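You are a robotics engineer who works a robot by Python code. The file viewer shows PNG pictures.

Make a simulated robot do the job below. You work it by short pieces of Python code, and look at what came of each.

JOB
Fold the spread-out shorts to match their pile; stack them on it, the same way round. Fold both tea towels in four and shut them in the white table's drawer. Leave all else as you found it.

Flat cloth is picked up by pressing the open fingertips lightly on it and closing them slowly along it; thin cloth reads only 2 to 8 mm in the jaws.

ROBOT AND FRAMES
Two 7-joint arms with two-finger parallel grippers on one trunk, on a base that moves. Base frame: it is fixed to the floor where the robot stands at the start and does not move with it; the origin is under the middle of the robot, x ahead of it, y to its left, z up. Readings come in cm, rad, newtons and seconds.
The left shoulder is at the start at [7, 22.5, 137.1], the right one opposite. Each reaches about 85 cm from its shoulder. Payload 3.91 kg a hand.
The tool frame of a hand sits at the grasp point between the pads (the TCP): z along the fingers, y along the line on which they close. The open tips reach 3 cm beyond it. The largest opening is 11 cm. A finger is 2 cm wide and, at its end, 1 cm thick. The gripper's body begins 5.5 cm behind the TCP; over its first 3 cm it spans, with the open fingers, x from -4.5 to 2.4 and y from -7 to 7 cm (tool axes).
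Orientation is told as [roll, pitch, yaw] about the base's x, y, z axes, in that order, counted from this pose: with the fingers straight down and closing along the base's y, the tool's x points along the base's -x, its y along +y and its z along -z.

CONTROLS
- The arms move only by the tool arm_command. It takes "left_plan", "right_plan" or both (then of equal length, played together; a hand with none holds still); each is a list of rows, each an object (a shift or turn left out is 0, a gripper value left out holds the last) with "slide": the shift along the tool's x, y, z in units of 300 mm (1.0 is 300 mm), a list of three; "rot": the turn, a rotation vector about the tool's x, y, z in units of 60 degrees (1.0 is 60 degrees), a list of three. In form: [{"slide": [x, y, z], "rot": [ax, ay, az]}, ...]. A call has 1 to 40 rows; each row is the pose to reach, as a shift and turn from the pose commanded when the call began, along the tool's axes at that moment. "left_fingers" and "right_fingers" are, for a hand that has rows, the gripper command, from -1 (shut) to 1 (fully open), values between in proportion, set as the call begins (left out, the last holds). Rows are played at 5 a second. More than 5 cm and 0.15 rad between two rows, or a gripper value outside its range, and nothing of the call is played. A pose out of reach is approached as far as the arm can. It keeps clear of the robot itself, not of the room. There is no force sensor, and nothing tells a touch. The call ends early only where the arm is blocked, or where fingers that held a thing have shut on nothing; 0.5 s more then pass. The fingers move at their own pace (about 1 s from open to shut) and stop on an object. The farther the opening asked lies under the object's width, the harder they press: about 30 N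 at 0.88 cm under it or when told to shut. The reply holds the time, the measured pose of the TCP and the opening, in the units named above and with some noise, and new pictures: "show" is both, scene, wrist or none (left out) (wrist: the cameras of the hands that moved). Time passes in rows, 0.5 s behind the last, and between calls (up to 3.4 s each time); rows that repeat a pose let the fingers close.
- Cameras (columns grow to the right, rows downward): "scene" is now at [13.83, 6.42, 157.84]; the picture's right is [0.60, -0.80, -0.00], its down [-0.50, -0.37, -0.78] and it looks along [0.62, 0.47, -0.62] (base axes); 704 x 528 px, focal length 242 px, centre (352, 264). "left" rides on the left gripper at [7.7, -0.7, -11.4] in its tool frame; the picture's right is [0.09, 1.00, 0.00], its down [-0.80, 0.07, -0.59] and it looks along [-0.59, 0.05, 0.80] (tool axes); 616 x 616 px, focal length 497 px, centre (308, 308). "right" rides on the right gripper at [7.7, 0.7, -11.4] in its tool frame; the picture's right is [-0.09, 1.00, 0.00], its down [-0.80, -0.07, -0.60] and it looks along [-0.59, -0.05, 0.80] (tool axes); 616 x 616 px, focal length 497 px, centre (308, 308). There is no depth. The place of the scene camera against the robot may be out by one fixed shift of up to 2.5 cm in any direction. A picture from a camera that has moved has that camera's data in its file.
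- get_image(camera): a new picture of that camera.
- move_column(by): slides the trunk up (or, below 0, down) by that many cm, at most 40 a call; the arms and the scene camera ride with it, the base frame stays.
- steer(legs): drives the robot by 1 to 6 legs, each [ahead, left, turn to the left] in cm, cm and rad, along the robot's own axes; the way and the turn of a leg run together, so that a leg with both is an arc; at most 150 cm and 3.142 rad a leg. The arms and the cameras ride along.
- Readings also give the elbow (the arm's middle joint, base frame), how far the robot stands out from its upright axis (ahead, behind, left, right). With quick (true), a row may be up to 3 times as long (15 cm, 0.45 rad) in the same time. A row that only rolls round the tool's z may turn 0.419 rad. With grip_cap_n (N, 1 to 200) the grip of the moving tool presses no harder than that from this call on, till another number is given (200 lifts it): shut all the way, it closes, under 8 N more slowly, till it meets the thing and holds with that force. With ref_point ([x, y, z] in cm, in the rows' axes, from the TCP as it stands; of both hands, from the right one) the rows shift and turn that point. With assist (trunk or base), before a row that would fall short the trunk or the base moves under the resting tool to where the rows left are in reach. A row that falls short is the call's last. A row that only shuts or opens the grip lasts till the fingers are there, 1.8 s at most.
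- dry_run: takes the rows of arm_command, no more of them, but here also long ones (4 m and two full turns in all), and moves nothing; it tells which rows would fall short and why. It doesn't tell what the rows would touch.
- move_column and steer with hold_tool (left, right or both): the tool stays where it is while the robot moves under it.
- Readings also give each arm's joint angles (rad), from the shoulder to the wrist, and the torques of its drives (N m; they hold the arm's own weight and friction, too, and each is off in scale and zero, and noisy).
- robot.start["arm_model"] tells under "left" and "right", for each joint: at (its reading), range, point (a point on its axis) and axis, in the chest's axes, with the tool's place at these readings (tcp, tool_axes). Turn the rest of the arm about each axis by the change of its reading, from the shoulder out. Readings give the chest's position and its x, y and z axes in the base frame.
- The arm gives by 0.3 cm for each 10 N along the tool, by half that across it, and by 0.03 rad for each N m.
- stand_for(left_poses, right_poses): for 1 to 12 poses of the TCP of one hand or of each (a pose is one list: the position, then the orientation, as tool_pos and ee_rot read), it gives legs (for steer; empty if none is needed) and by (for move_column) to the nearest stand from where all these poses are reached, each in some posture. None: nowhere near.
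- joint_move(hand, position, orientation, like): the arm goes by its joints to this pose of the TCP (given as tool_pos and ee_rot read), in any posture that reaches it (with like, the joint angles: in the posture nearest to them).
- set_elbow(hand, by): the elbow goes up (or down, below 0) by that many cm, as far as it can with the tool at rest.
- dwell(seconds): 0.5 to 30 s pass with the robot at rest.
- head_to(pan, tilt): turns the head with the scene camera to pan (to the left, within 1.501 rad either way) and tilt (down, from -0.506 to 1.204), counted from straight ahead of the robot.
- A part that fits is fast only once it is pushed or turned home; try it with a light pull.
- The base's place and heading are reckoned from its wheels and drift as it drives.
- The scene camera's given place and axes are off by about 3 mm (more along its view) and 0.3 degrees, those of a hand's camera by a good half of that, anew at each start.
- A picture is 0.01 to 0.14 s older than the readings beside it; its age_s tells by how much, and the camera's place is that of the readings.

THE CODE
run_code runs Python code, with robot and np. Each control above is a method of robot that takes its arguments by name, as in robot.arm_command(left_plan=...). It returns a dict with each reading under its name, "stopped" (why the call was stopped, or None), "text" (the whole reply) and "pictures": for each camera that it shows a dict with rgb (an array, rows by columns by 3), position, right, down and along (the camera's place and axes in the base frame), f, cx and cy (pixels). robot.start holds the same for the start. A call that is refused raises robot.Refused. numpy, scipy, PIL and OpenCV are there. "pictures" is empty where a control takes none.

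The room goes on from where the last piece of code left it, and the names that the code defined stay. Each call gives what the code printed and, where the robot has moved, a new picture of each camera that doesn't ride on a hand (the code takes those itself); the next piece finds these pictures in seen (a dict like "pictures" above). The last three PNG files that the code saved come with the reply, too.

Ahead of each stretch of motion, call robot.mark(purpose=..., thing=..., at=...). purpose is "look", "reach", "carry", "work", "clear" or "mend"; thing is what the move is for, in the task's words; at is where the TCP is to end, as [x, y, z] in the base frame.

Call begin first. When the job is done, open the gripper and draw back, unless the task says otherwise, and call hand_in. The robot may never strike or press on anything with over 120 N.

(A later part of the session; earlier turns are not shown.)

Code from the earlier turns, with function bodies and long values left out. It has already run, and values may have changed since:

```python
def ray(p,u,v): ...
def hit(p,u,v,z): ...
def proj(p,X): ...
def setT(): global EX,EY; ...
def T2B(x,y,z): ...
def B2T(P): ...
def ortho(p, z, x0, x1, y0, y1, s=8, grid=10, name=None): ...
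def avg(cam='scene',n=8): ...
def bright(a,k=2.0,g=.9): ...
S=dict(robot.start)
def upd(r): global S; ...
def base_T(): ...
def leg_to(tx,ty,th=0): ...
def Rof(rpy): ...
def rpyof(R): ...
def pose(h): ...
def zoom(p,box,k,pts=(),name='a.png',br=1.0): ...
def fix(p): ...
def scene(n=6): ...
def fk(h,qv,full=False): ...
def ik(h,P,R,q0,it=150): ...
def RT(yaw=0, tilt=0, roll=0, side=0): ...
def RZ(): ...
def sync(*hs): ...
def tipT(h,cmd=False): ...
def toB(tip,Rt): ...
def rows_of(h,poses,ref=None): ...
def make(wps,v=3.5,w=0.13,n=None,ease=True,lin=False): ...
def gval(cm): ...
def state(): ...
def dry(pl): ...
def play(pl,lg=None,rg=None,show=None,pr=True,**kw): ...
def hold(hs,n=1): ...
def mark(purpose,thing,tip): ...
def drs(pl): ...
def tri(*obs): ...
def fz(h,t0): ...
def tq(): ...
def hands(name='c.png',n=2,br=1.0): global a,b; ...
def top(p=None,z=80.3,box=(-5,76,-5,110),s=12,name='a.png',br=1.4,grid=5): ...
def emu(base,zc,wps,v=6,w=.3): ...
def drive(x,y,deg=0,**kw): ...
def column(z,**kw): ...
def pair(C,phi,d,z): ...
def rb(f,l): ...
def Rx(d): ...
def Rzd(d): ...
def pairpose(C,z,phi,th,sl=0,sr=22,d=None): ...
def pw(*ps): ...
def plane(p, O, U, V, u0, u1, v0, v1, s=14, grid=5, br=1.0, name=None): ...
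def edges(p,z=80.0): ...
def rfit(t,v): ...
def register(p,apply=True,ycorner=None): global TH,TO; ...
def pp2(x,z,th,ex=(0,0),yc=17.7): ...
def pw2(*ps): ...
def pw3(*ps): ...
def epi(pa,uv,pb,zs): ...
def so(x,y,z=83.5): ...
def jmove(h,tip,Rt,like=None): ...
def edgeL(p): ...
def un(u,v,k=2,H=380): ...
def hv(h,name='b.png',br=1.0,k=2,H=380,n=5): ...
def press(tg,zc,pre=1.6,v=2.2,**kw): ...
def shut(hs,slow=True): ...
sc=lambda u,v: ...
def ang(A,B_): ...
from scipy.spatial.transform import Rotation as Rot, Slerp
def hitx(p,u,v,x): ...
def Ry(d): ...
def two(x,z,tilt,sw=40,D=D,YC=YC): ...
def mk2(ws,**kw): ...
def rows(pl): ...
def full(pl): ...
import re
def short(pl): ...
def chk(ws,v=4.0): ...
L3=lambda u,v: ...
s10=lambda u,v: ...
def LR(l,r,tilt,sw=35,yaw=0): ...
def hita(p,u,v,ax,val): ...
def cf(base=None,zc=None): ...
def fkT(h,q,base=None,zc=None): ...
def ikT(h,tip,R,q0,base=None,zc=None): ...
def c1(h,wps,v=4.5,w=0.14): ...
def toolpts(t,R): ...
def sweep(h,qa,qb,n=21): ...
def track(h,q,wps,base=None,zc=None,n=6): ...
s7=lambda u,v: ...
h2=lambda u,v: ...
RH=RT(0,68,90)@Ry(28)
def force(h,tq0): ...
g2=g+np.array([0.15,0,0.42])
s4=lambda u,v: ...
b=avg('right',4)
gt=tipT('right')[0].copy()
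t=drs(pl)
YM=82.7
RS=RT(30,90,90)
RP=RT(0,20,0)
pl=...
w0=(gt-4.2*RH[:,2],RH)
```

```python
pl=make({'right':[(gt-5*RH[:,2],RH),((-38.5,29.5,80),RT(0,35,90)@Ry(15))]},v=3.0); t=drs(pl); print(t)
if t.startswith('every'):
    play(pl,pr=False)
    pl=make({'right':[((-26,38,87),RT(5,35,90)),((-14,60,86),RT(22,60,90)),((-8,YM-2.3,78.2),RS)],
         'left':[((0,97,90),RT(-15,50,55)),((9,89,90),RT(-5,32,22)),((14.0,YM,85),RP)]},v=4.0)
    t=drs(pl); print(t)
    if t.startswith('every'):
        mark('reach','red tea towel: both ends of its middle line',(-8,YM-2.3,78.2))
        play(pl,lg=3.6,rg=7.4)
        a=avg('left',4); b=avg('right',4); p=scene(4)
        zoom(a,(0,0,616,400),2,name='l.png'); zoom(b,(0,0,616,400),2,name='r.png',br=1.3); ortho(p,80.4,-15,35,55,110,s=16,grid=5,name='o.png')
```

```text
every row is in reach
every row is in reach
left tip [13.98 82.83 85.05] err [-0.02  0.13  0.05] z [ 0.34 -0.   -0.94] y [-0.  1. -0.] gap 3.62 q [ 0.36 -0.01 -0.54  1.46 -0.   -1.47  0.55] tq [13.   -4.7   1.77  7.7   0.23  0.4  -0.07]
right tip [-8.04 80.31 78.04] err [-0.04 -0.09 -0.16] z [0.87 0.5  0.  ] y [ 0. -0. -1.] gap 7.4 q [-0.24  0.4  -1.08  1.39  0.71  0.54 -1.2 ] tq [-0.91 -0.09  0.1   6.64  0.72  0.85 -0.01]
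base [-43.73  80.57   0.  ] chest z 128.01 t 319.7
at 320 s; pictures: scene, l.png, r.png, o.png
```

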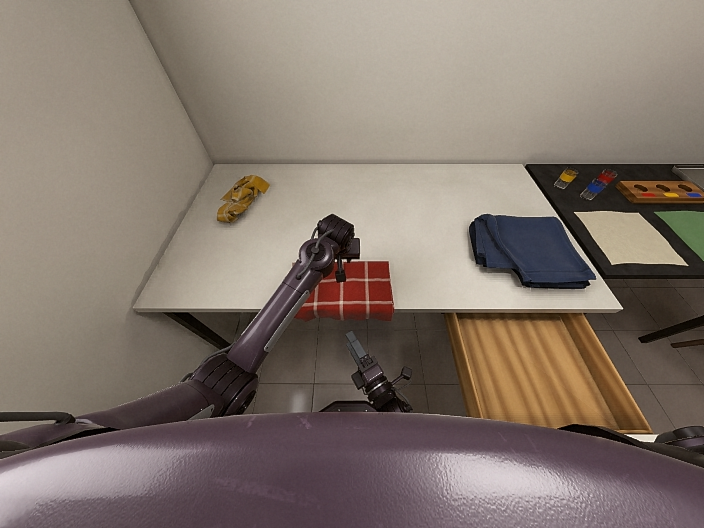

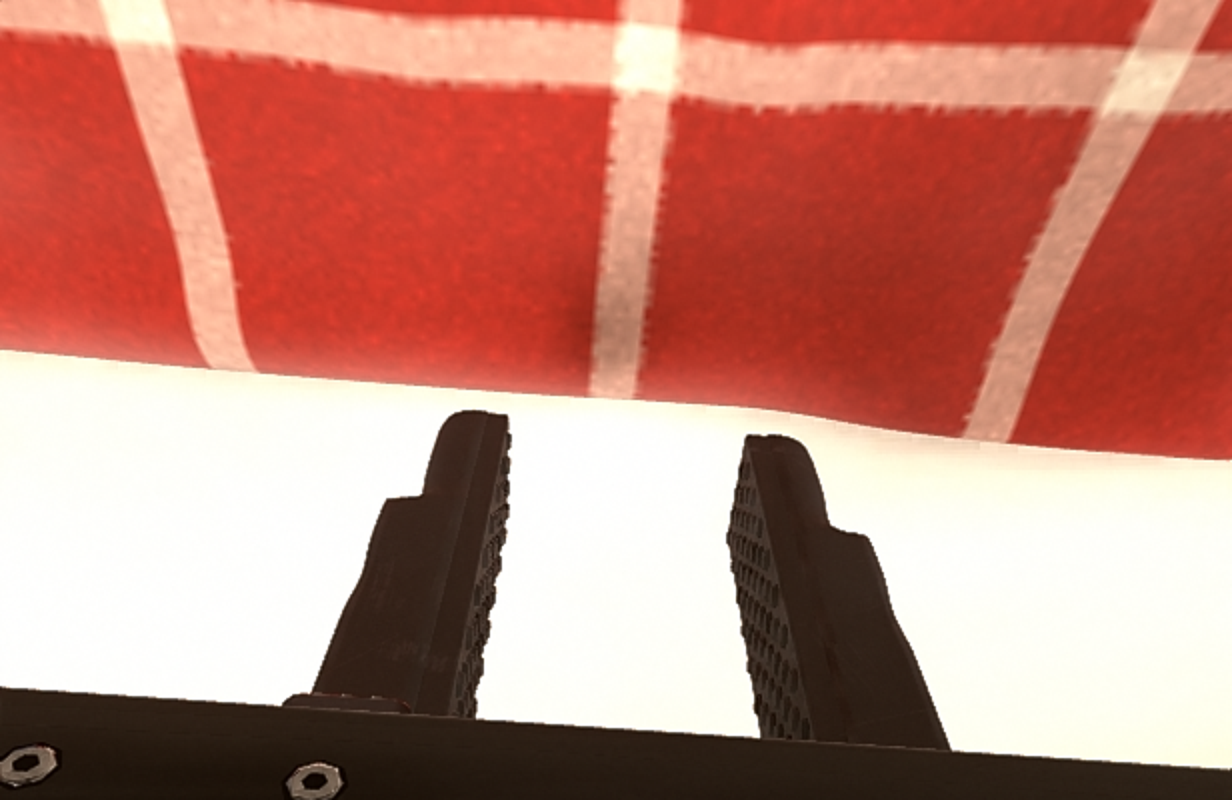

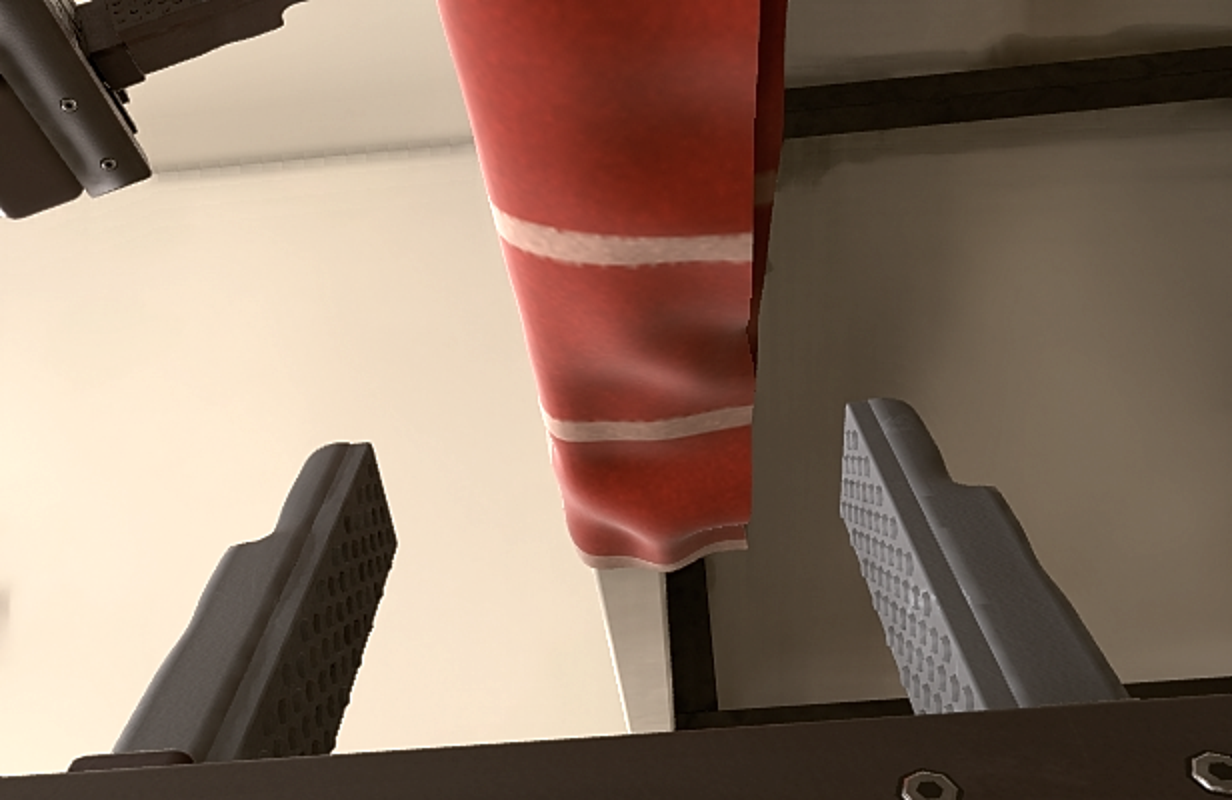

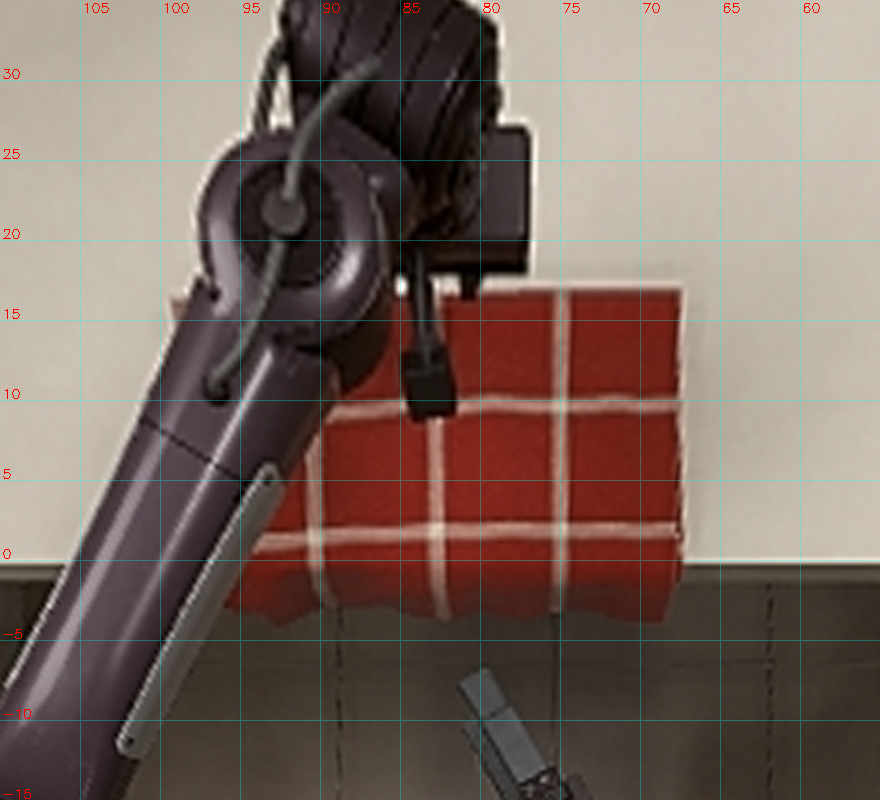

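```python
print('fold mid',np.round(hita(a,*h2(612,398),2,80.7),2),'s4',np.round(hita(a,*h2(648,55),2,80.4),2))
for y in (82.7,):
    print('top ply end',np.round(hita(b,*h2(752,247),1,y),2),'bottom ply end',np.round(hita(b,*h2(776,187),1,y),2),'top',np.round(hita(b,*h2(497,222),1,y),2))
print('long1 end',np.round(hita(b,*h2(752,415),1,90.3),2))
def lean(R,s): return Rx(s)@R
print(np.round(Rx(25)@RT(0,20,180),2)); print(np.round(Rx(-90)@RS,2)); print(np.round(RT(0,60,180),2))
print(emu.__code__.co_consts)
```

```text
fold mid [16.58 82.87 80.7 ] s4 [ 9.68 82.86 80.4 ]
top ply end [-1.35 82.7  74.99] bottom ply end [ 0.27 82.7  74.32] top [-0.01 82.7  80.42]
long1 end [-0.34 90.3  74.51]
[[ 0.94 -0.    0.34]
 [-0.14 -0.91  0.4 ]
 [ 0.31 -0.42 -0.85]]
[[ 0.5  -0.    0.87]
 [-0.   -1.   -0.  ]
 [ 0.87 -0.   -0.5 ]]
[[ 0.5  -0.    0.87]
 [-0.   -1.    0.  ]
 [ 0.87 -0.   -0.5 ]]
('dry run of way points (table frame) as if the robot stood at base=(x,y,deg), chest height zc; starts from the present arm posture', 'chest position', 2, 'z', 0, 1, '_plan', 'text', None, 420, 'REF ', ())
at 320 s; pictures: none, as the robot has not moved
```

```python
def rel(tip,base2,zc2):
    b1=base_T(); return np.array(tip)-np.array([base2[0]-b1[0],base2[1]-b1[1],zc2-S['chest position'][2]])
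def chk2(L,R,v=6,w=0.3):
    pl=make({'left':L,'right':R},v=v,w=w); t=drs(pl)
    print(len(pl['left']),re.sub(r'row (\d+), [\d, ]+',r'row \1.. ',t)[:330]); return pl
b2=(-60,30); 
for zc in (120,112):
  for roll in (0,180):
    RL=RT(0,20,0) if roll==0 else RT(0,20,-179)
    L=[((15.3,YM,88),RP if roll==0 else RT(0,20,-90)),((15.3,YM,100),RL),(rel((-3,44,86),b2,zc),RL),(rel((-3,29,69.7),b2,zc),Rx(25)@RL)]
    R=[((-3,YM+1.5,88),Rx(-45)@RS),((-2.8,YM,98),RT(0,50,180)),(rel((-21,44,85),b2,zc),RT(0,30,180)),(rel((-21,30,70),b2,zc),Rx(25)@RT(0,20,180))]
    print(zc,roll,end=' '); chk2(L,R)
```

```text
120 0 26 right hand would fall short: row 10.. (row 10: the arm would meet the robot's body; short by 1.2 cm and 0.07 rad; another posture of the arm reaches the last pose; with assist the robot looks for a place from which the rows are in reach)
120 180 36 left hand would fall short: row 29.. (row 29: joint 5, 7 at its end (1 is at the shoulder); short by 0.6 cm and 2.391 rad; another posture of the arm reaches the last pose; with assist the robot looks for a place from which the rows are in reach)
right hand would fall short: row 19.. 
112 0 25 right hand would fall short: row 10.. (row 10: joint 5, 7 at its end (1 is at the shoulder); short by 0.6 cm and 0.035 rad; another posture of the arm reaches the last pose; with assist the robot looks for a place from which the rows are in reach)
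112 180 36 left hand would fall short: row 29.. (row 29: joint 5, 7 at its end (1 is at the shoulder); short by 0.4 cm and 2.688 rad; another posture of the arm reaches the last pose; with assist the robot looks for a place from which the rows are in reach)
right hand would fall short: row 19..
at 320 s; pictures: scene
```

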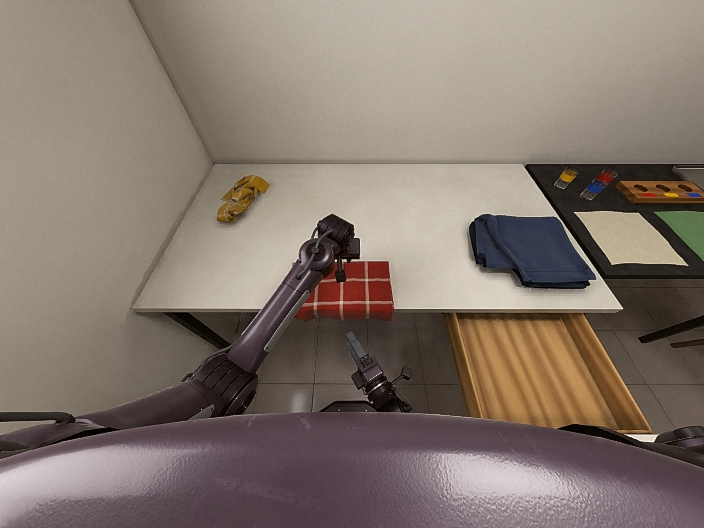

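```python
for yaw in (-30,-18):
  RS2=RT(yaw,90,90); ys=YM-2.9
  print(np.round(Rx(90)@RS2,2).tolist())
  for zc in (120,):
    RL=RT(0,15,0)
    L=[((15.3,YM,84),RP),((15.3,YM,82),RP),((15.3,YM,82),RP),((15.3,YM,90),RP),((15.3,YM,100),RP),(rel((-3.4,14,86),b2,zc),RL),(rel((-3.4,26.5,69.7),b2,zc),Rx(-25)@RL)]
    R=[((-7,ys+4,77.3),RS2),((2.4,ys,77.3),RS2),((-3,ys,81),RS2),((-3,YM-2,88),Rx(45)@RS2),((-2.8,YM,97),RT(0,40,0)),(rel((-21.3,14,84),b2,zc),RT(0,20,0)),(rel((-21.3,25.5,70),b2,zc),Rx(-25)@RL)]
    print(yaw,zc,end=' '); chk2(L,R,v=8,w=0.3)
```

```text
[[-0.5, -0.0, 0.87], [0.0, 1.0, 0.0], [-0.87, 0.0, -0.5]]
-30 120 40 left hand would fall short: row 33 (row 33: the arm would meet the robot's body; short by 1.3 cm and 0.017 rad; another posture of the arm reaches the last pose; with assist the robot looks for a place from which the rows are in reach)
right hand would fall short: row 6.. 
[[-0.31, -0.0, 0.95], [0.0, 1.0, 0.0], [-0.95, 0.0, -0.31]]
-18 120 39 left hand would fall short: row 32 (row 32: the arm would meet the robot's body; short by 1.2 cm and 0.017 rad; another posture of the arm reaches the last pose; with assist the robot looks for a place from which the rows are in reach)
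right hand would fall short: row 6..
at 320 s; pictures: scene
```

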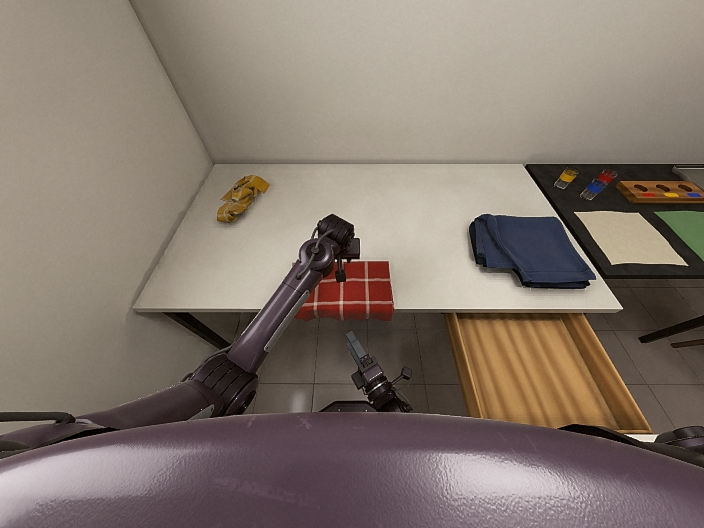

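```python
def asif(base2,zc2):
    b1=base_T(); z1=S['chest position'][2]
    Rz_=Rot.from_euler('z',b1[2]-base2[2],degrees=True).as_matrix()
    def f(tip,R):
        v=np.array(tip,float)-np.array([base2[0],base2[1],zc2])
        return (np.array([b1[0],b1[1],z1])+Rz_@v, Rz_@R)
    return f
def chk3(L,R,v=8,w=0.3):
    pl=make({'left':L,'right':R},v=v,w=w); n=len(pl['left'])
    kw={h+'_plan':rows_of(h,pl[h]) for h in pl}
    try: t=robot.dry_run(**kw)['text']
    except Exception as e: t=str(e)
    t=re.sub(r'row (\d+), [\d, ]+',r'row \1.. ',t); t=re.sub(r'; with assist[^)]*','',t)
    print(n,t[:420].replace('\n',' | '))
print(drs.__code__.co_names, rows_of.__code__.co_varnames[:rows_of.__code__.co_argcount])
RS2=RT(-30,90,90); ys=YM-2.9
for bp,zp in (((-40,98,-45),122),((-38,100,-55),122),((-42,95,-40),122)):
  f=asif(bp,zp); f2=asif((-31,75,-82),114)
  for RLd in (RT(0,15,0),):
    L=[f((15.3,YM,84),RP),f((15.3,YM,82),RP),f((15.3,YM,82),RP),f((15.3,YM,100),RP),f2((-3.4,14,86),RLd),f2((-3.4,26.5,69.7),Rx(-25)@RLd)]
    R=[f((-7,ys+4,77.3),RS2),f((2.4,ys,77.3),RS2),f((-3,ys,81),RS2),f((-2.8,YM,97),RT(0,45,0)),f2((-21.3,14,84),RT(0,25,0)),f2((-21.3,25.5,70),Rx(-25)@RT(0,17,0))]
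    print(bp,end=' '); chk3(L,R,v=12,w=0.4)
```

```text
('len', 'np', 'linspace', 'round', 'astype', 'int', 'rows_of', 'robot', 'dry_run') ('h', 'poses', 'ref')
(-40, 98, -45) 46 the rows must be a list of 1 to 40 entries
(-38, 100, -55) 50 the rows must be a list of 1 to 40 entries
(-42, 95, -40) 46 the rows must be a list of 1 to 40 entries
at 320 s; pictures: none, as the robot has not moved
```

```python
def chk3(L,R,v=10,w=0.4):
    pl=make({'left':L,'right':R},v=v,w=w); n=len(pl['left'])
    idx=np.linspace(0,n-1,min(n,36)).round().astype(int)
    kw={h+'_plan':rows_of(h,[pl[h][i] for i in idx]) for h in pl}
    try: t=robot.dry_run(**kw)['text']
    except Exception as e: t=str(e)
    t=re.sub(r'row (\d+), [\d, ]*(\d+)',lambda m:'row %s..%s'%(m.group(1),m.group(0).split(', ')[-1]),t); t=re.sub(r'; with assist[^)]*','',t)
    t=' | '.join([l for l in t.split('\n') if 'short' in l or 'every' in l or 'rows' in l])
    print(len(idx),t[:460])
for bp,zp in (((-40,98,-45),122),((-38,100,-55),122),((-42,95,-40),122)):
  f=asif(bp,zp); f2=asif((-31,75,-82),114)
  for RLd in (RT(0,15,0),):
    L=[f((15.3,YM,84),RP),f((15.3,YM,82),RP),f((15.3,YM,82),RP),f((15.3,YM,100),RP),f2((-3.4,14,86),RLd),f2((-3.4,26.5,69.7),Rx(-25)@RLd)]
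    R=[f((-7,ys+4,77.3),RS2),f((2.4,ys,77.3),RS2),f((-3,ys,81),RS2),f((-2.8,YM,97),RT(0,45,0)),f2((-21.3,14,84),RT(0,25,0)),f2((-21.3,25.5,70),Rx(-25)@RT(0,17,0))]
    print(bp,end=' '); chk3(L,R)
```

```text
(-40, 98, -45) 36 left hand would fall short: row 19..30 (row 19: joint 6 at its end (1 is at the shoulder); short by 1.2 cm and 0.0 rad; another posture of the arm reaches the last pose) | right hand would fall short: row 9..34 (row 9: the arm would meet the robot's body; short by 3.2 cm and 0.0 rad; the last pose is in reach with the trunk moved by 10.0 cm)
(-38, 100, -55) 36 left hand would fall short: row 19..31 (row 19: joint 6 at its end (1 is at the shoulder); short by 2.6 cm and 0.0 rad; another posture of the arm reaches the last pose) | right hand would fall short: row 11..34 (row 11: the arm would meet the robot's body; short by 4.0 cm and 0.0 rad; the last pose is in reach with the trunk moved by 10.0 cm)
(-42, 95, -40) 36 left hand would fall short: row 19..30 (row 19: joint 6 at its end (1 is at the shoulder); short by 1.2 cm and 0.0 rad; another posture of the arm reaches the last pose) | right hand would fall short: row 8..34 (row 8: the arm would meet the robot's body; short by 1.4 cm and 0.035 rad; the last pose is in reach with the trunk moved by 10.0 cm)
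at 320 s; pictures: scene
```

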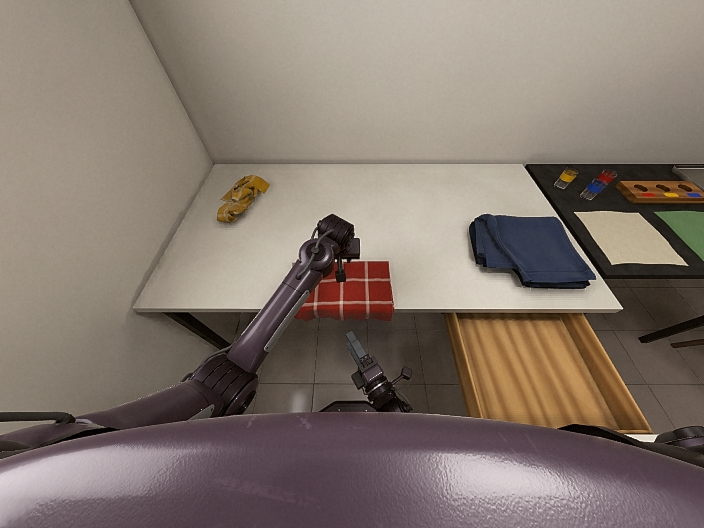

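```python
RS=RT(30,90,-90); ys=YM+2.9
print(np.round(Rx(-90)@RS,2).tolist())
Rflip=RT(30,90,0)
fl=asif(base_T(),136)
L0=[((14.5,YM,84),RP),((15.3,YM,82),RP),((15.3,YM,82),RP),((15.3,YM,82),RP),((15.3,YM,82),RP),fl((15.3,YM,99),RT(0,25,0))]
R0=[((-8,80.3,78),Rflip),((-7,81,77.3),RS),((2.4,ys,77.3),RS),((-3,ys,81),RS),((-3,ys,81),RS),fl((-2.8,YM,97),RT(0,45,0))]
print('lift',end=' '); chk3(L0,R0)
for b2_,z2 in (((-60,30,0),120),((-60,24,0),120),((-58,36,0),124),((-31,75,-82),114),((-36,76,-75),116),((-48,66,-50),118)):
    f2=asif(b2_,z2)
    L=L0+[f2((-3.4,44,87),RT(0,17,0)),f2((-3.4,29.5,69.7),Rx(25)@RT(0,17,0))]
    R=R0+[f2((-21.3,44,85),RT(0,25,0)),f2((-21.3,30.5,70),Rx(25)@RT(0,17,0))]
    print(b2_,end=' '); chk3(L,R)
```

```text
[[-0.5, 0.0, 0.87], [-0.0, 1.0, -0.0], [-0.87, -0.0, -0.5]]
lift 36 every row is in reach
Traceback (most recent call last):
  File "code138", line 10, in <module>
    L=L0+[f2((-3.4,44,87),RT(0,17,0)),f2((-3.4,29.5,69.7),Rx(25)@RT(0,17,0))]
                          ~~^^^^^^^^
  File "code10", line 41, in RT
    return Rot.from_euler('z',yaw,degrees=True).as_matrix()@Rot.from_euler('y',-tilt,degrees=True).as_matrix()@Rot.from_euler('x',side,degrees=True).as_matrix()@Rot.from_euler('z',roll,degrees=True).as_matrix()@R0
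           ~~~~~~~~~~~~~~~~~~~~~~~~~~~~~~~~~~~~~~~~~~~~~~~~~~~~~~~~~~~~~~~~~~~~~~~~~~~~~~~~~~~~~~~~~~~~~~~~~~~~~~~~~~~~~~~~~~~~~~~~~~~~~~~~~~~~~~~~~~~~~~~~~~~~~~~~~~~~~~~~~~~~~~~~~~~~~~~~~~~~~~~~~~~~~~~~~~~~~~~^~~
ValueError: setting an array element with a sequence. The requested array has an inhomogeneous shape after 3 dimensions. The detected shape was (6, 2, 3) + inhomogeneous part.
at 320 s; pictures: scene
```

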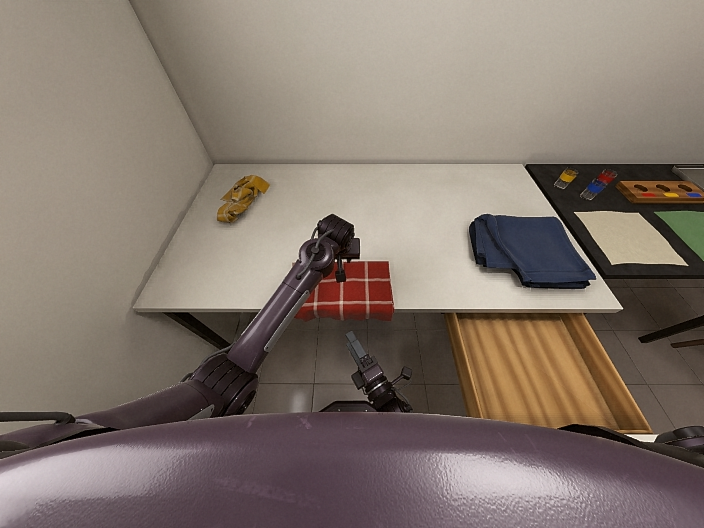

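```python
R0=np.diag([-1.,1,-1])
import types,dis
def gl(code):
    s={i.argval for i in dis.get_instructions(code) if i.opname=='LOAD_GLOBAL'}
    for c in code.co_consts:
        if isinstance(c,types.CodeType): s|=gl(c)
    return s
G=globals(); used={}
for k_,v_ in list(G.items()):
    if isinstance(v_,types.FunctionType) and v_.__code__.co_filename.startswith('code'):
        for nme in gl(v_.__code__):
            if nme in G and not isinstance(G[nme],(types.FunctionType,types.ModuleType)): used.setdefault(nme,[]).append(k_)
print({k:v[:6] for k,v in used.items()})
print(np.round(RT(0,20,0),2), np.round(tipT('left')[1],2))
La=[((14.5,YM,84),RP),((15.3,YM,82),RP),((15.3,YM,82),RP),((15.3,YM,82),RP),((15.3,YM,82),RP),fl((15.3,YM,99),RT(0,25,0))]
Ra=[((-8,80.3,78),Rflip),((-7,81,77.3),RS),((2.4,ys,77.3),RS),((-3,ys,81),RS),((-3,ys,81),RS),fl((-2.8,YM,97),RT(0,45,0))]
for b2_,z2 in (((-60,30,0),120),((-60,24,0),120),((-58,36,0),124),((-31,75,-82),114),((-36,76,-75),116),((-48,66,-50),118)):
    f2=asif(b2_,z2)
    Lb=La+[f2((-3.4,44,87),RT(0,17,0)),f2((-3.4,29.5,69.7),Rx(25)@RT(0,17,0))]
    Rb=Ra+[f2((-21.3,44,85),RT(0,25,0)),f2((-21.3,30.5,70),Rx(25)@RT(0,17,0))]
    print(b2_,end=' '); chk3(Lb,Rb)
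```

```text
{'TH': ['setT', 'base_T', 'leg_to', 'RZ', 'register'], 'EY': ['T2B', 'B2T', 'ortho'], 'EX': ['T2B', 'B2T', 'ortho'], 'TO': ['T2B', 'B2T', 'ortho'], 'robot': ['avg', 'dry', 'play', 'mark', 'drs', 'emu'], 'S': ['upd', 'base_T', 'leg_to', 'pose', 'fix', 'state'], 'Rot': ['Rof', 'rpyof', 'fix', 'fk', 'ik', 'RT'], 'R0': ['Rof', 'rpyof', 'RT'], 'OFF': ['fix'], 'AM': ['fk', 'ik'], 'CMD': ['sync', 'tipT', 'rows_of', 'make', 'play', 'hold'], 'Slerp': ['make', 'track'], 'PchipInterpolator': ['make'], 'b': ['hands'], 'a': ['hands'], 'bx': ['rb'], 'bh': ['rb'], 'by': ['rb'], 'D': ['pairpose'], 'p': ['so'], 'B': ['chk']}
[[-0.94  0.    0.34]
 [ 0.    1.    0.  ]
 [-0.34  0.   -0.94]] [[-0.94 -0.    0.34]
 [-0.    1.   -0.  ]
 [-0.34 -0.   -0.94]]
(-60, 30, 0) 36 left hand would fall short: row 36 (row 36: the arm would meet the robot's body; short by 1.9 cm and 0.017 rad; another posture of the arm reaches the last pose) | right hand would fall short: row 30..34 (row 30: the arm would meet the other arm; short by 4.1 cm and 0.087 rad; another posture of the arm reaches the last pose)
(-60, 24, 0) 36 right hand would fall short: row 31..34 (row 31: the arm would meet the robot's body; short by 2.1 cm and 0.07 rad; another posture of the arm reaches the last pose)
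(-58, 36, 0) 36 left hand would fall short: row 36 (row 36: the arm would meet the robot's body; short by 3.7 cm and 0.035 rad; the last pose is in reach with the trunk moved by -15.0 cm) | right hand would fall short: row 31..35 (row 31: the arm would meet the other arm; short by 0.4 cm and 0.017 rad; another posture of the arm reaches the last pose)
(-31, 75, -82) 36 left hand would fall short: row 28..36 (row 28: joint 6 at its end (1 is at the shoulder); short by 1.5 cm and 0.052 rad; another posture of the arm reaches the last pose) | right hand would fall short: row 29..36 (row 29: the arm would meet the robot's body; short by 1.2 cm and 0.105 rad; the last pose is in reach with the trunk moved by -30.0 cm)
(-36, 76, -75) 36 left hand would fall short: row 29..36 (row 29: joint 6 at its end (1 is at the shoulder); short by 0.4 cm and 0.017 rad; another posture of the arm reaches the last pose) | right hand would fall short: row 33..36 (row 33: the arm would meet the robot's body; short by 3.2 cm and 0.105 rad; the last pose is in reach with the trunk moved by 15.0 cm)
(-48, 66, -50) 36 left hand would fall short: row 31..34 (row 31: joint 6 at its end (1 is at the shoulder); short by 2.3 cm and 0.14 rad; another posture of the arm reaches the last pose) | right hand would fall short: row 32..36 (row 32: the arm would meet the robot's body; short by 0.5 cm and 0.087 rad; another posture of the arm reaches the last pose)
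at 320 s; pictures: scene
```

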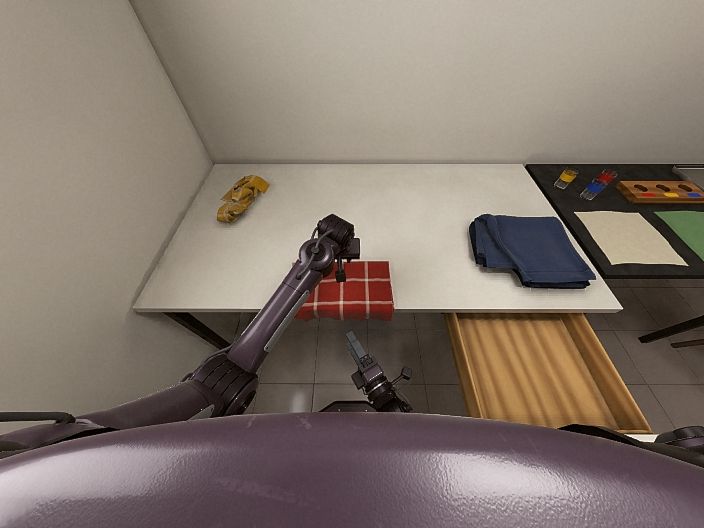

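```python
def dtxt(L,R,v=10,w=0.4,N=36):
    pl=make({'left':L,'right':R},v=v,w=w); n=len(pl['left'])
    idx=np.linspace(0,n-1,min(n,N)).round().astype(int)
    kw={h+'_plan':rows_of(h,[pl[h][i] for i in idx]) for h in pl}
    try: t=robot.dry_run(**kw)['text']
    except Exception as e: return str(e)
    out=[]
    for l in t.split('\n'):
        m=re.match(r'(\w+) hand would fall short: row ([\d, ]+) \(row \d+: ([^;]*);',l)
        if m: rr=m.group(2).split(', '); out.append('%s %s-%s %s'%(m.group(1)[0],rr[0],rr[-1],m.group(3)[:34]))
    return ' | '.join(out) if out else ('OK' if 'every' in t else t[:100])
def laypose(yf,z,lean,tl=17,tr=17): return ((-3.4,yf,z),Rx(lean)@RT(0,tl,0)),((-21.3,yf+1,z+0.3),Rx(lean)@RT(0,tr,0))
for b2_ in ((-62,22,0),(-60,30,-15),(-58,42,-25),(-54,56,-40),(-48,66,-55),(-38,72,-70),(-30,72,-85)):
  for z2 in (122,130):
    f2=asif(b2_,z2); out=[]
    for (y0,y1,ln) in ((44,29.5,22),(12,26.5,-22)):
        A=laypose(y0,85,0,20,28); Bq=laypose(y1,69.7,ln)
        out.append(dtxt(La+[f2(*A[0]),f2(*Bq[0])],Ra+[f2(*A[1]),f2(*Bq[1])]))
    print(b2_,z2,out)
```

```text
(-62, 22, 0) 122 ["r 30-34 the arm would meet the robot's bod", 'r 36-36 the arm would meet the other arm']
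(-62, 22, 0) 130 ["r 29-34 the arm would meet the robot's bod", "r 35-36 the arm would meet the robot's bod"]
(-60, 30, -15) 122 ["r 31-33 the arm would meet the robot's bod", 'OK']
(-60, 30, -15) 130 ["r 28-34 the arm would meet the robot's bod", "r 36-36 the arm would meet the robot's bod"]
(-58, 42, -25) 122 ['r 30-31 the arm would meet the other arm', 'OK']
(-58, 42, -25) 130 ["r 29-32 the arm would meet the robot's bod", 'OK']
(-54, 56, -40) 122 ["r 31-31 the arm would meet the robot's bod", "r 30-30 the arm would meet the robot's bod"]
(-54, 56, -40) 130 ["l 36-36 the arm is stretched | r 34-34 the arm would meet the robot's bod", "r 30-30 the arm would meet the robot's bod"]
(-48, 66, -55) 122 ["r 33-36 the arm would meet the robot's bod", "r 30-30 the arm would meet the robot's bod"]
(-48, 66, -55) 130 ["l 36-36 the arm is stretched | r 34-34 the arm would meet the robot's bod", "l 31-31 the arm is stretched | r 30-30 the arm would meet the robot's bod"]
(-38, 72, -70) 122 ["l 32-34 joint 6 at its end (1 is at the sh | r 32-36 the arm would meet the robot's bod", "r 29-29 the arm would meet the robot's bod"]
(-38, 72, -70) 130 ["r 33-33 the arm would meet the robot's bod", 'OK']
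(-30, 72, -85) 122 ["l 32-36 joint 6 at its end (1 is at the sh | r 31-36 the arm would meet the robot's bod", "r 29-29 the arm would meet the robot's bod"]
(-30, 72, -85) 130 ["r 31-31 the arm would meet the robot's bod", "r 29-29 the arm would meet the robot's bod"]
at 320 s; pictures: scene
```

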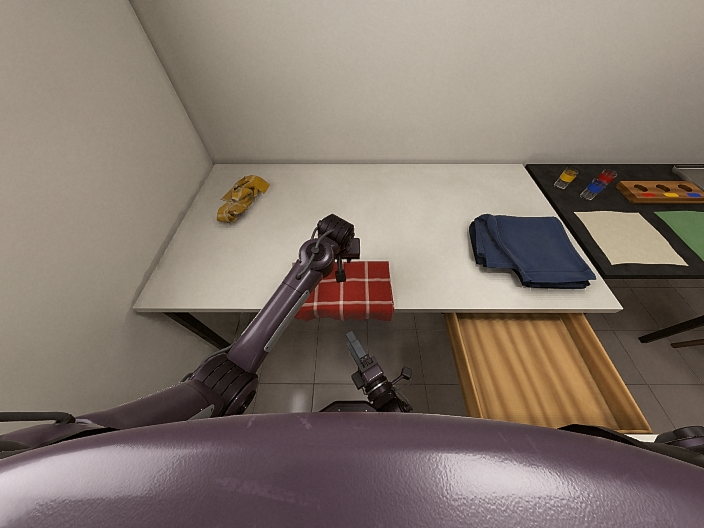

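```python
YM=82.8; ys=YM+2.9; dS=RS[:,2]
T0=tq()
pl=make({'right':[((-7.5,80.6,77.8),RT(30,90,0)),(np.array([2.3,ys,77.3])-8*dS,RS)],
         'left':[((15.0,YM,83.5),RP),((15.5,YM,81.8),RP)]},v=2.5,w=0.148)
t=drs(pl); print(len(pl['left']),t)
if t.startswith('every'):
    mark('reach','red tea towel: both ends of its middle line',(2.3,ys,77.3))
    play(pl,rg=8.4,pr=False)
    T0=tq()
    pl=make({'right':[((2.3,ys,77.3),RS)],'left':[((15.6,YM,80.3),RP)]},v=1.8); t=drs(pl); print(t)
    if t.startswith('every'):
        play(pl); print('fz',fz('left',T0['left']))
        a=avg('left',3); b=avg('right',3)
        zoom(a,(0,0,616,400),2,name='l.png'); zoom(b,(0,0,616,400),2,name='r.png',br=1.3)
```

```text
26 every row is in reach
every row is in reach
left tip [15.58 82.82 80.52] err [-0.02  0.02  0.22] z [ 0.34 -0.   -0.94] y [-0.  1. -0.] gap 3.62 q [ 0.39 -0.03 -0.55  1.28  0.   -1.32  0.54] tq [12.64 -4.18  1.17  6.75  0.13  0.18 -0.08]
right tip [ 2.27 85.67 77.05] err [-0.03 -0.03 -0.25] z [0.87 0.5  0.  ] y [-0.01  0.    1.  ] gap 8.4 q [-0.24 -0.07 -0.38  1.17 -0.2   0.58  1.31] tq [ 1.34 -4.3  -1.37  7.05 -0.38  0.77  0.04]
base [-43.73  80.57   0.  ] chest z 128.09 t 327.7
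fz 2.846452993239255
at 328 s; pictures: scene, l.png, r.png
```

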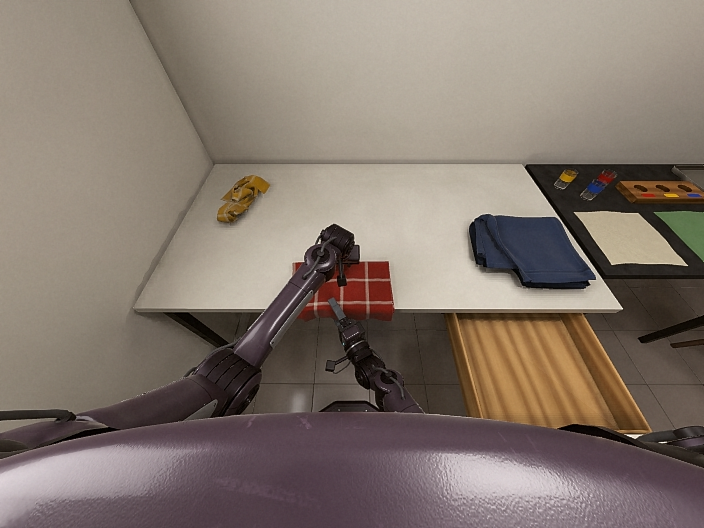

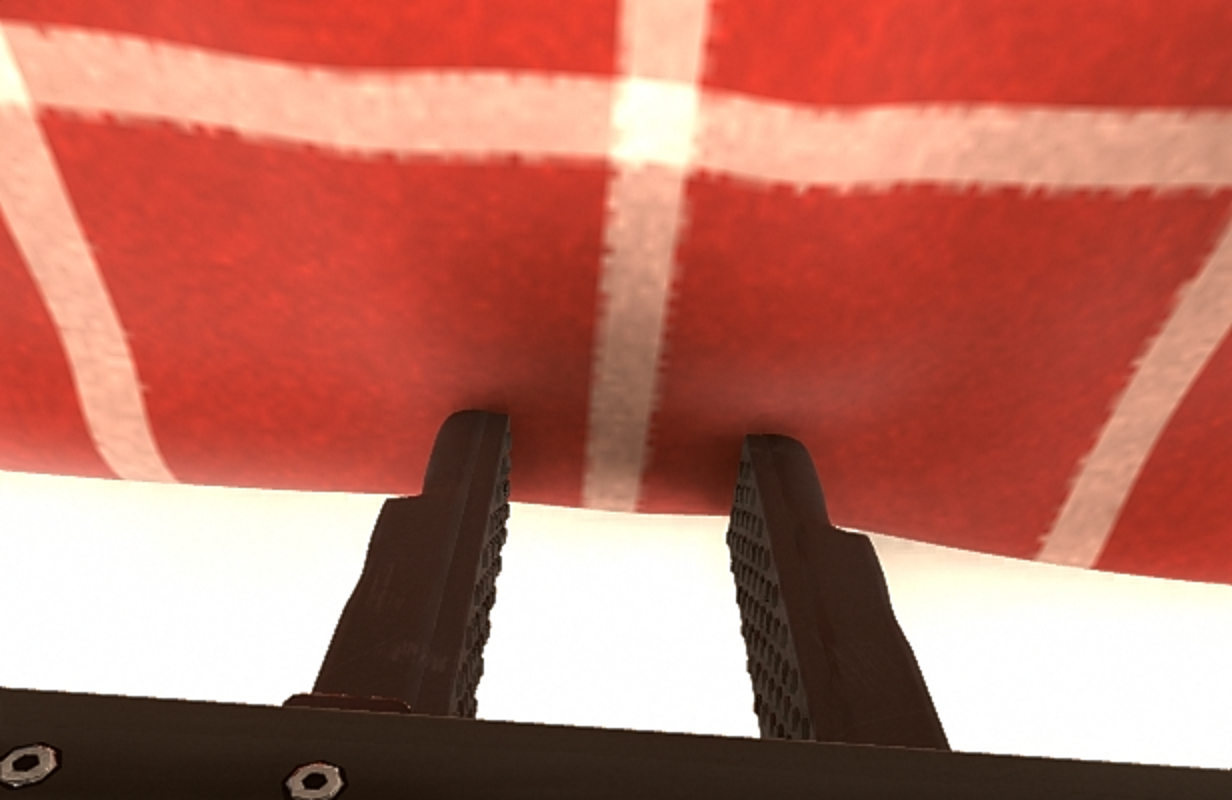

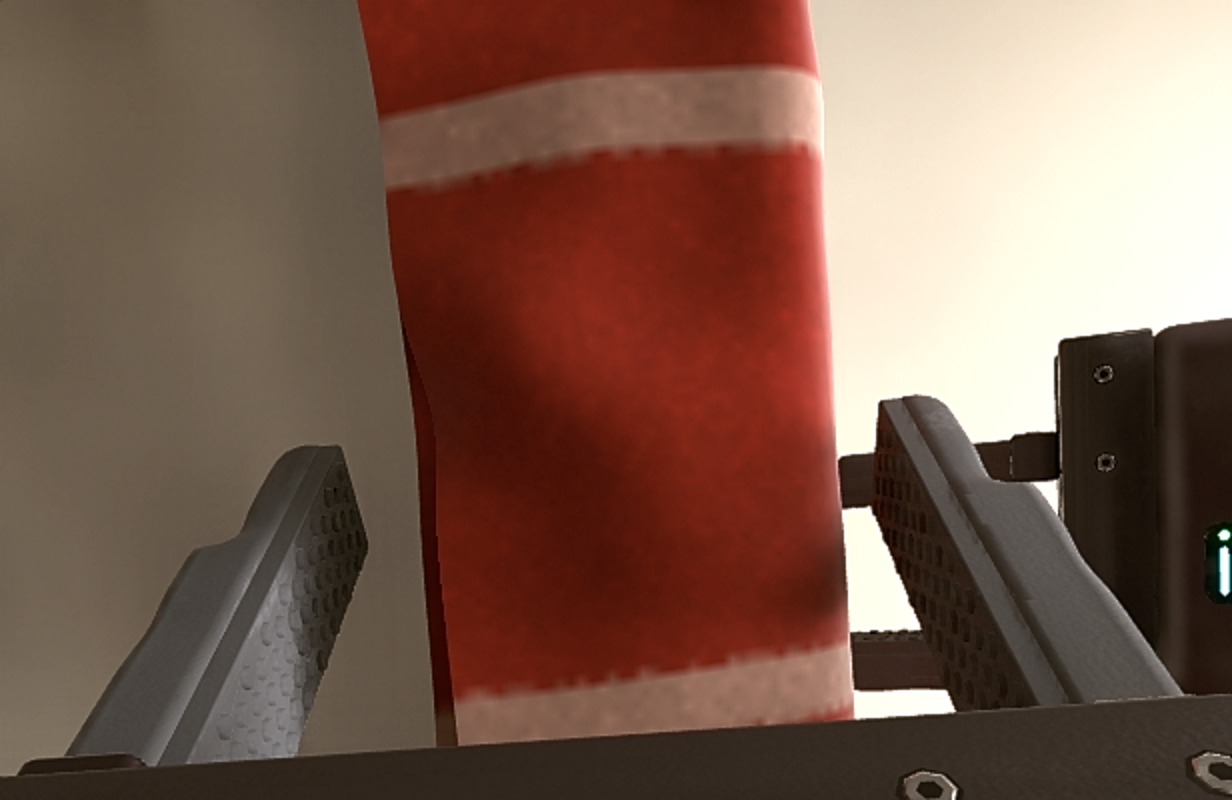

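```python
pl=make({'right':[((2.2,ys,78.6),RS),((0.6,ys,80.0),RS),((-1.1,ys,81.2),RS),((-2.5,ys,82.8),RS)]},v=0.9); t=drs(pl); print(len(pl['right']),t)
if t.startswith('every'):
    play(pl)
    b=avg('right',3); zoom(b,(0,0,616,400),2,name='r.png',br=1.3); p=scene(3); zoom(p,(280,240,410,350),8,name='s.png',br=1.2)
```

```text
11 every row is in reach
left tip [15.58 82.82 80.52] err [-0.02  0.02  0.22] z [ 0.34 -0.   -0.94] y [-0.  1. -0.] gap 3.62 q [ 0.39 -0.03 -0.55  1.28  0.   -1.32  0.54] tq [12.43 -4.74  1.51  6.54  0.14  0.3  -0.08]
right tip [-2.57 85.7  82.57] err [-0.07 -0.   -0.23] z [0.87 0.5  0.  ] y [-0.  0.  1.] gap 8.4 q [-0.48 -0.03 -0.4   1.51 -0.19  0.45  1.27] tq [-0.66 -3.67 -1.93  7.84 -0.61  0.79  0.1 ]
base [-43.73  80.57   0.  ] chest z 128.08 t 330.4
at 331 s; pictures: scene, r.png, s.png
```

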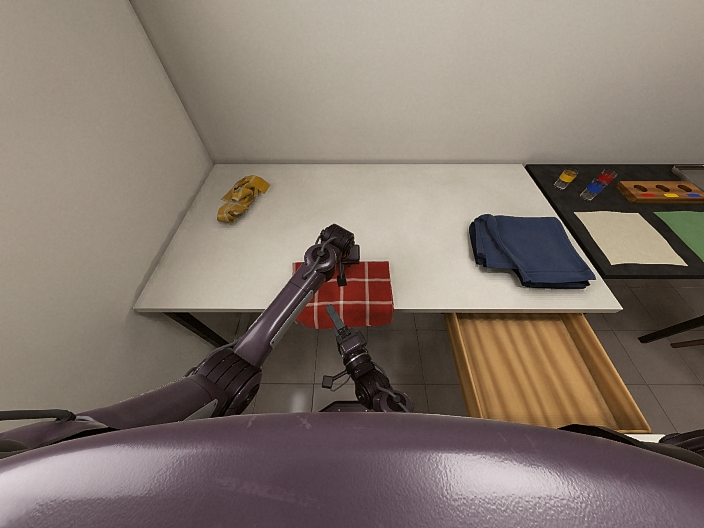

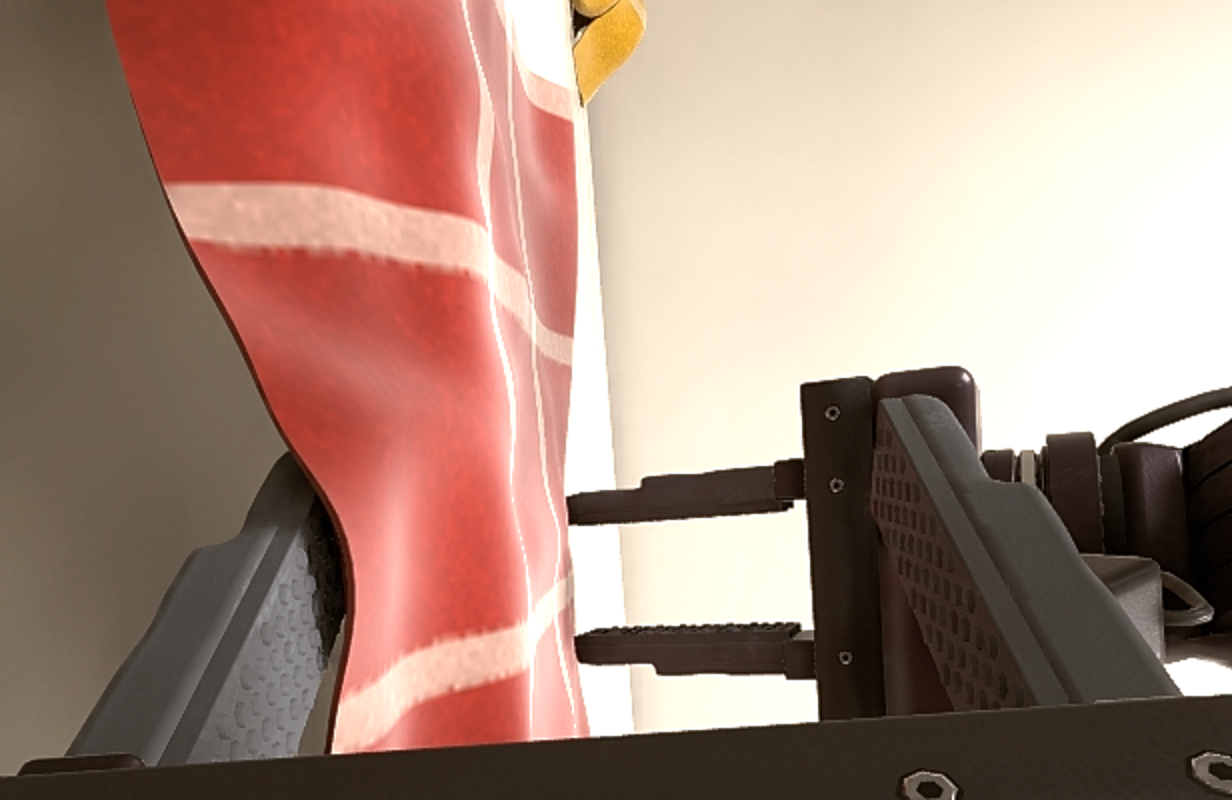

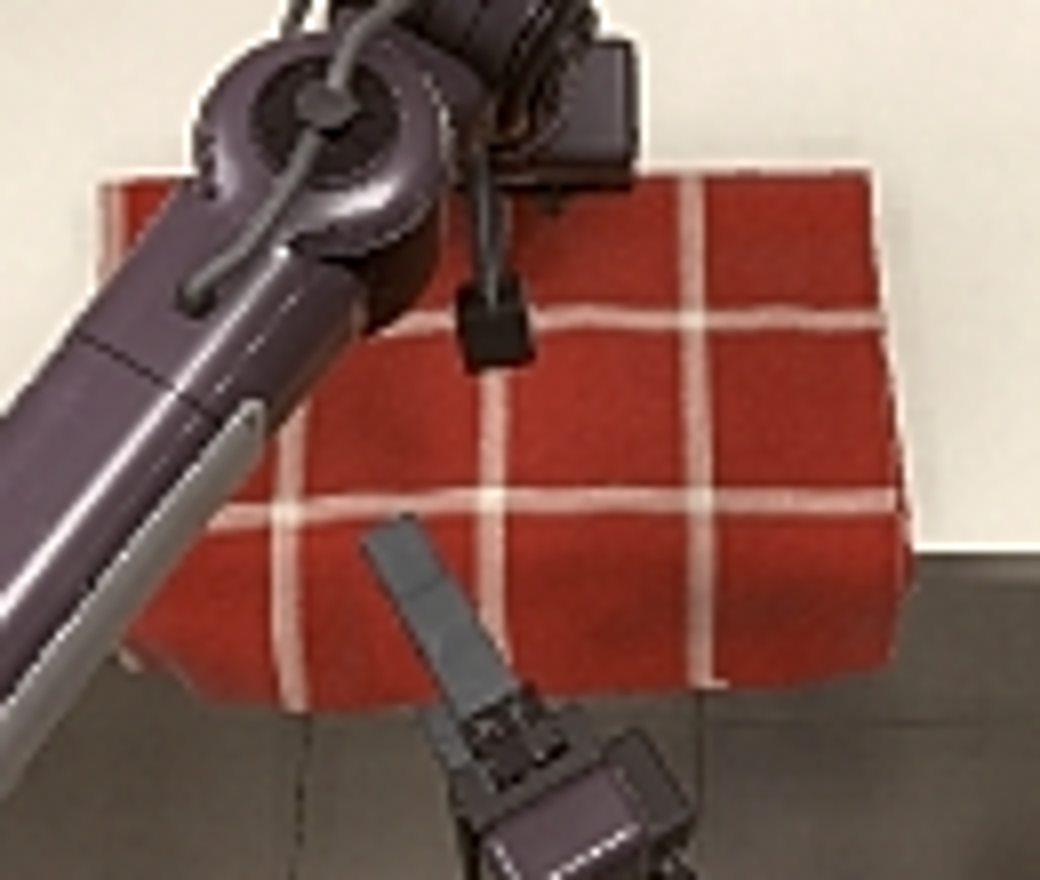

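```python
play(hold(('right',),6),rg=0,grip_cap_n=25,pr=False)
print(S['right_finger_gap'])
play(make({'left':[((15.6,YM,80.22),RP)]},n=1),pr=False) if fz('left',T0['left'])<2.0 else None
shut(('left',)); state()
a=avg('left',3); b=avg('right',3)
zoom(a,(0,0,616,400),2,name='l.png'); zoom(b,(0,0,616,400),2,name='r.png',br=1.2)
```

```text
0.28
[0.28]
[0.22]
left tip [15.57 82.81 80.52] err [-0.03  0.01  0.22] z [ 0.34  0.   -0.94] y [-0.  1.  0.] gap 0.22 q [ 0.4  -0.03 -0.55  1.27  0.01 -1.33  0.54] tq [12.67 -5.06  1.05  6.13  0.17  0.15 -0.03]
right tip [-2.52 85.69 82.57] err [-0.02 -0.01 -0.23] z [0.87 0.5  0.  ] y [-0.  0.  1.] gap 0.28 q [-0.48 -0.03 -0.4   1.51 -0.19  0.45  1.27] tq [-0.83 -3.27 -2.06  7.48 -0.57  0.89  0.02]
base [-43.73  80.57   0.  ] chest z 128.08 t 337.7
at 338 s; pictures: scene, l.png, r.png
```

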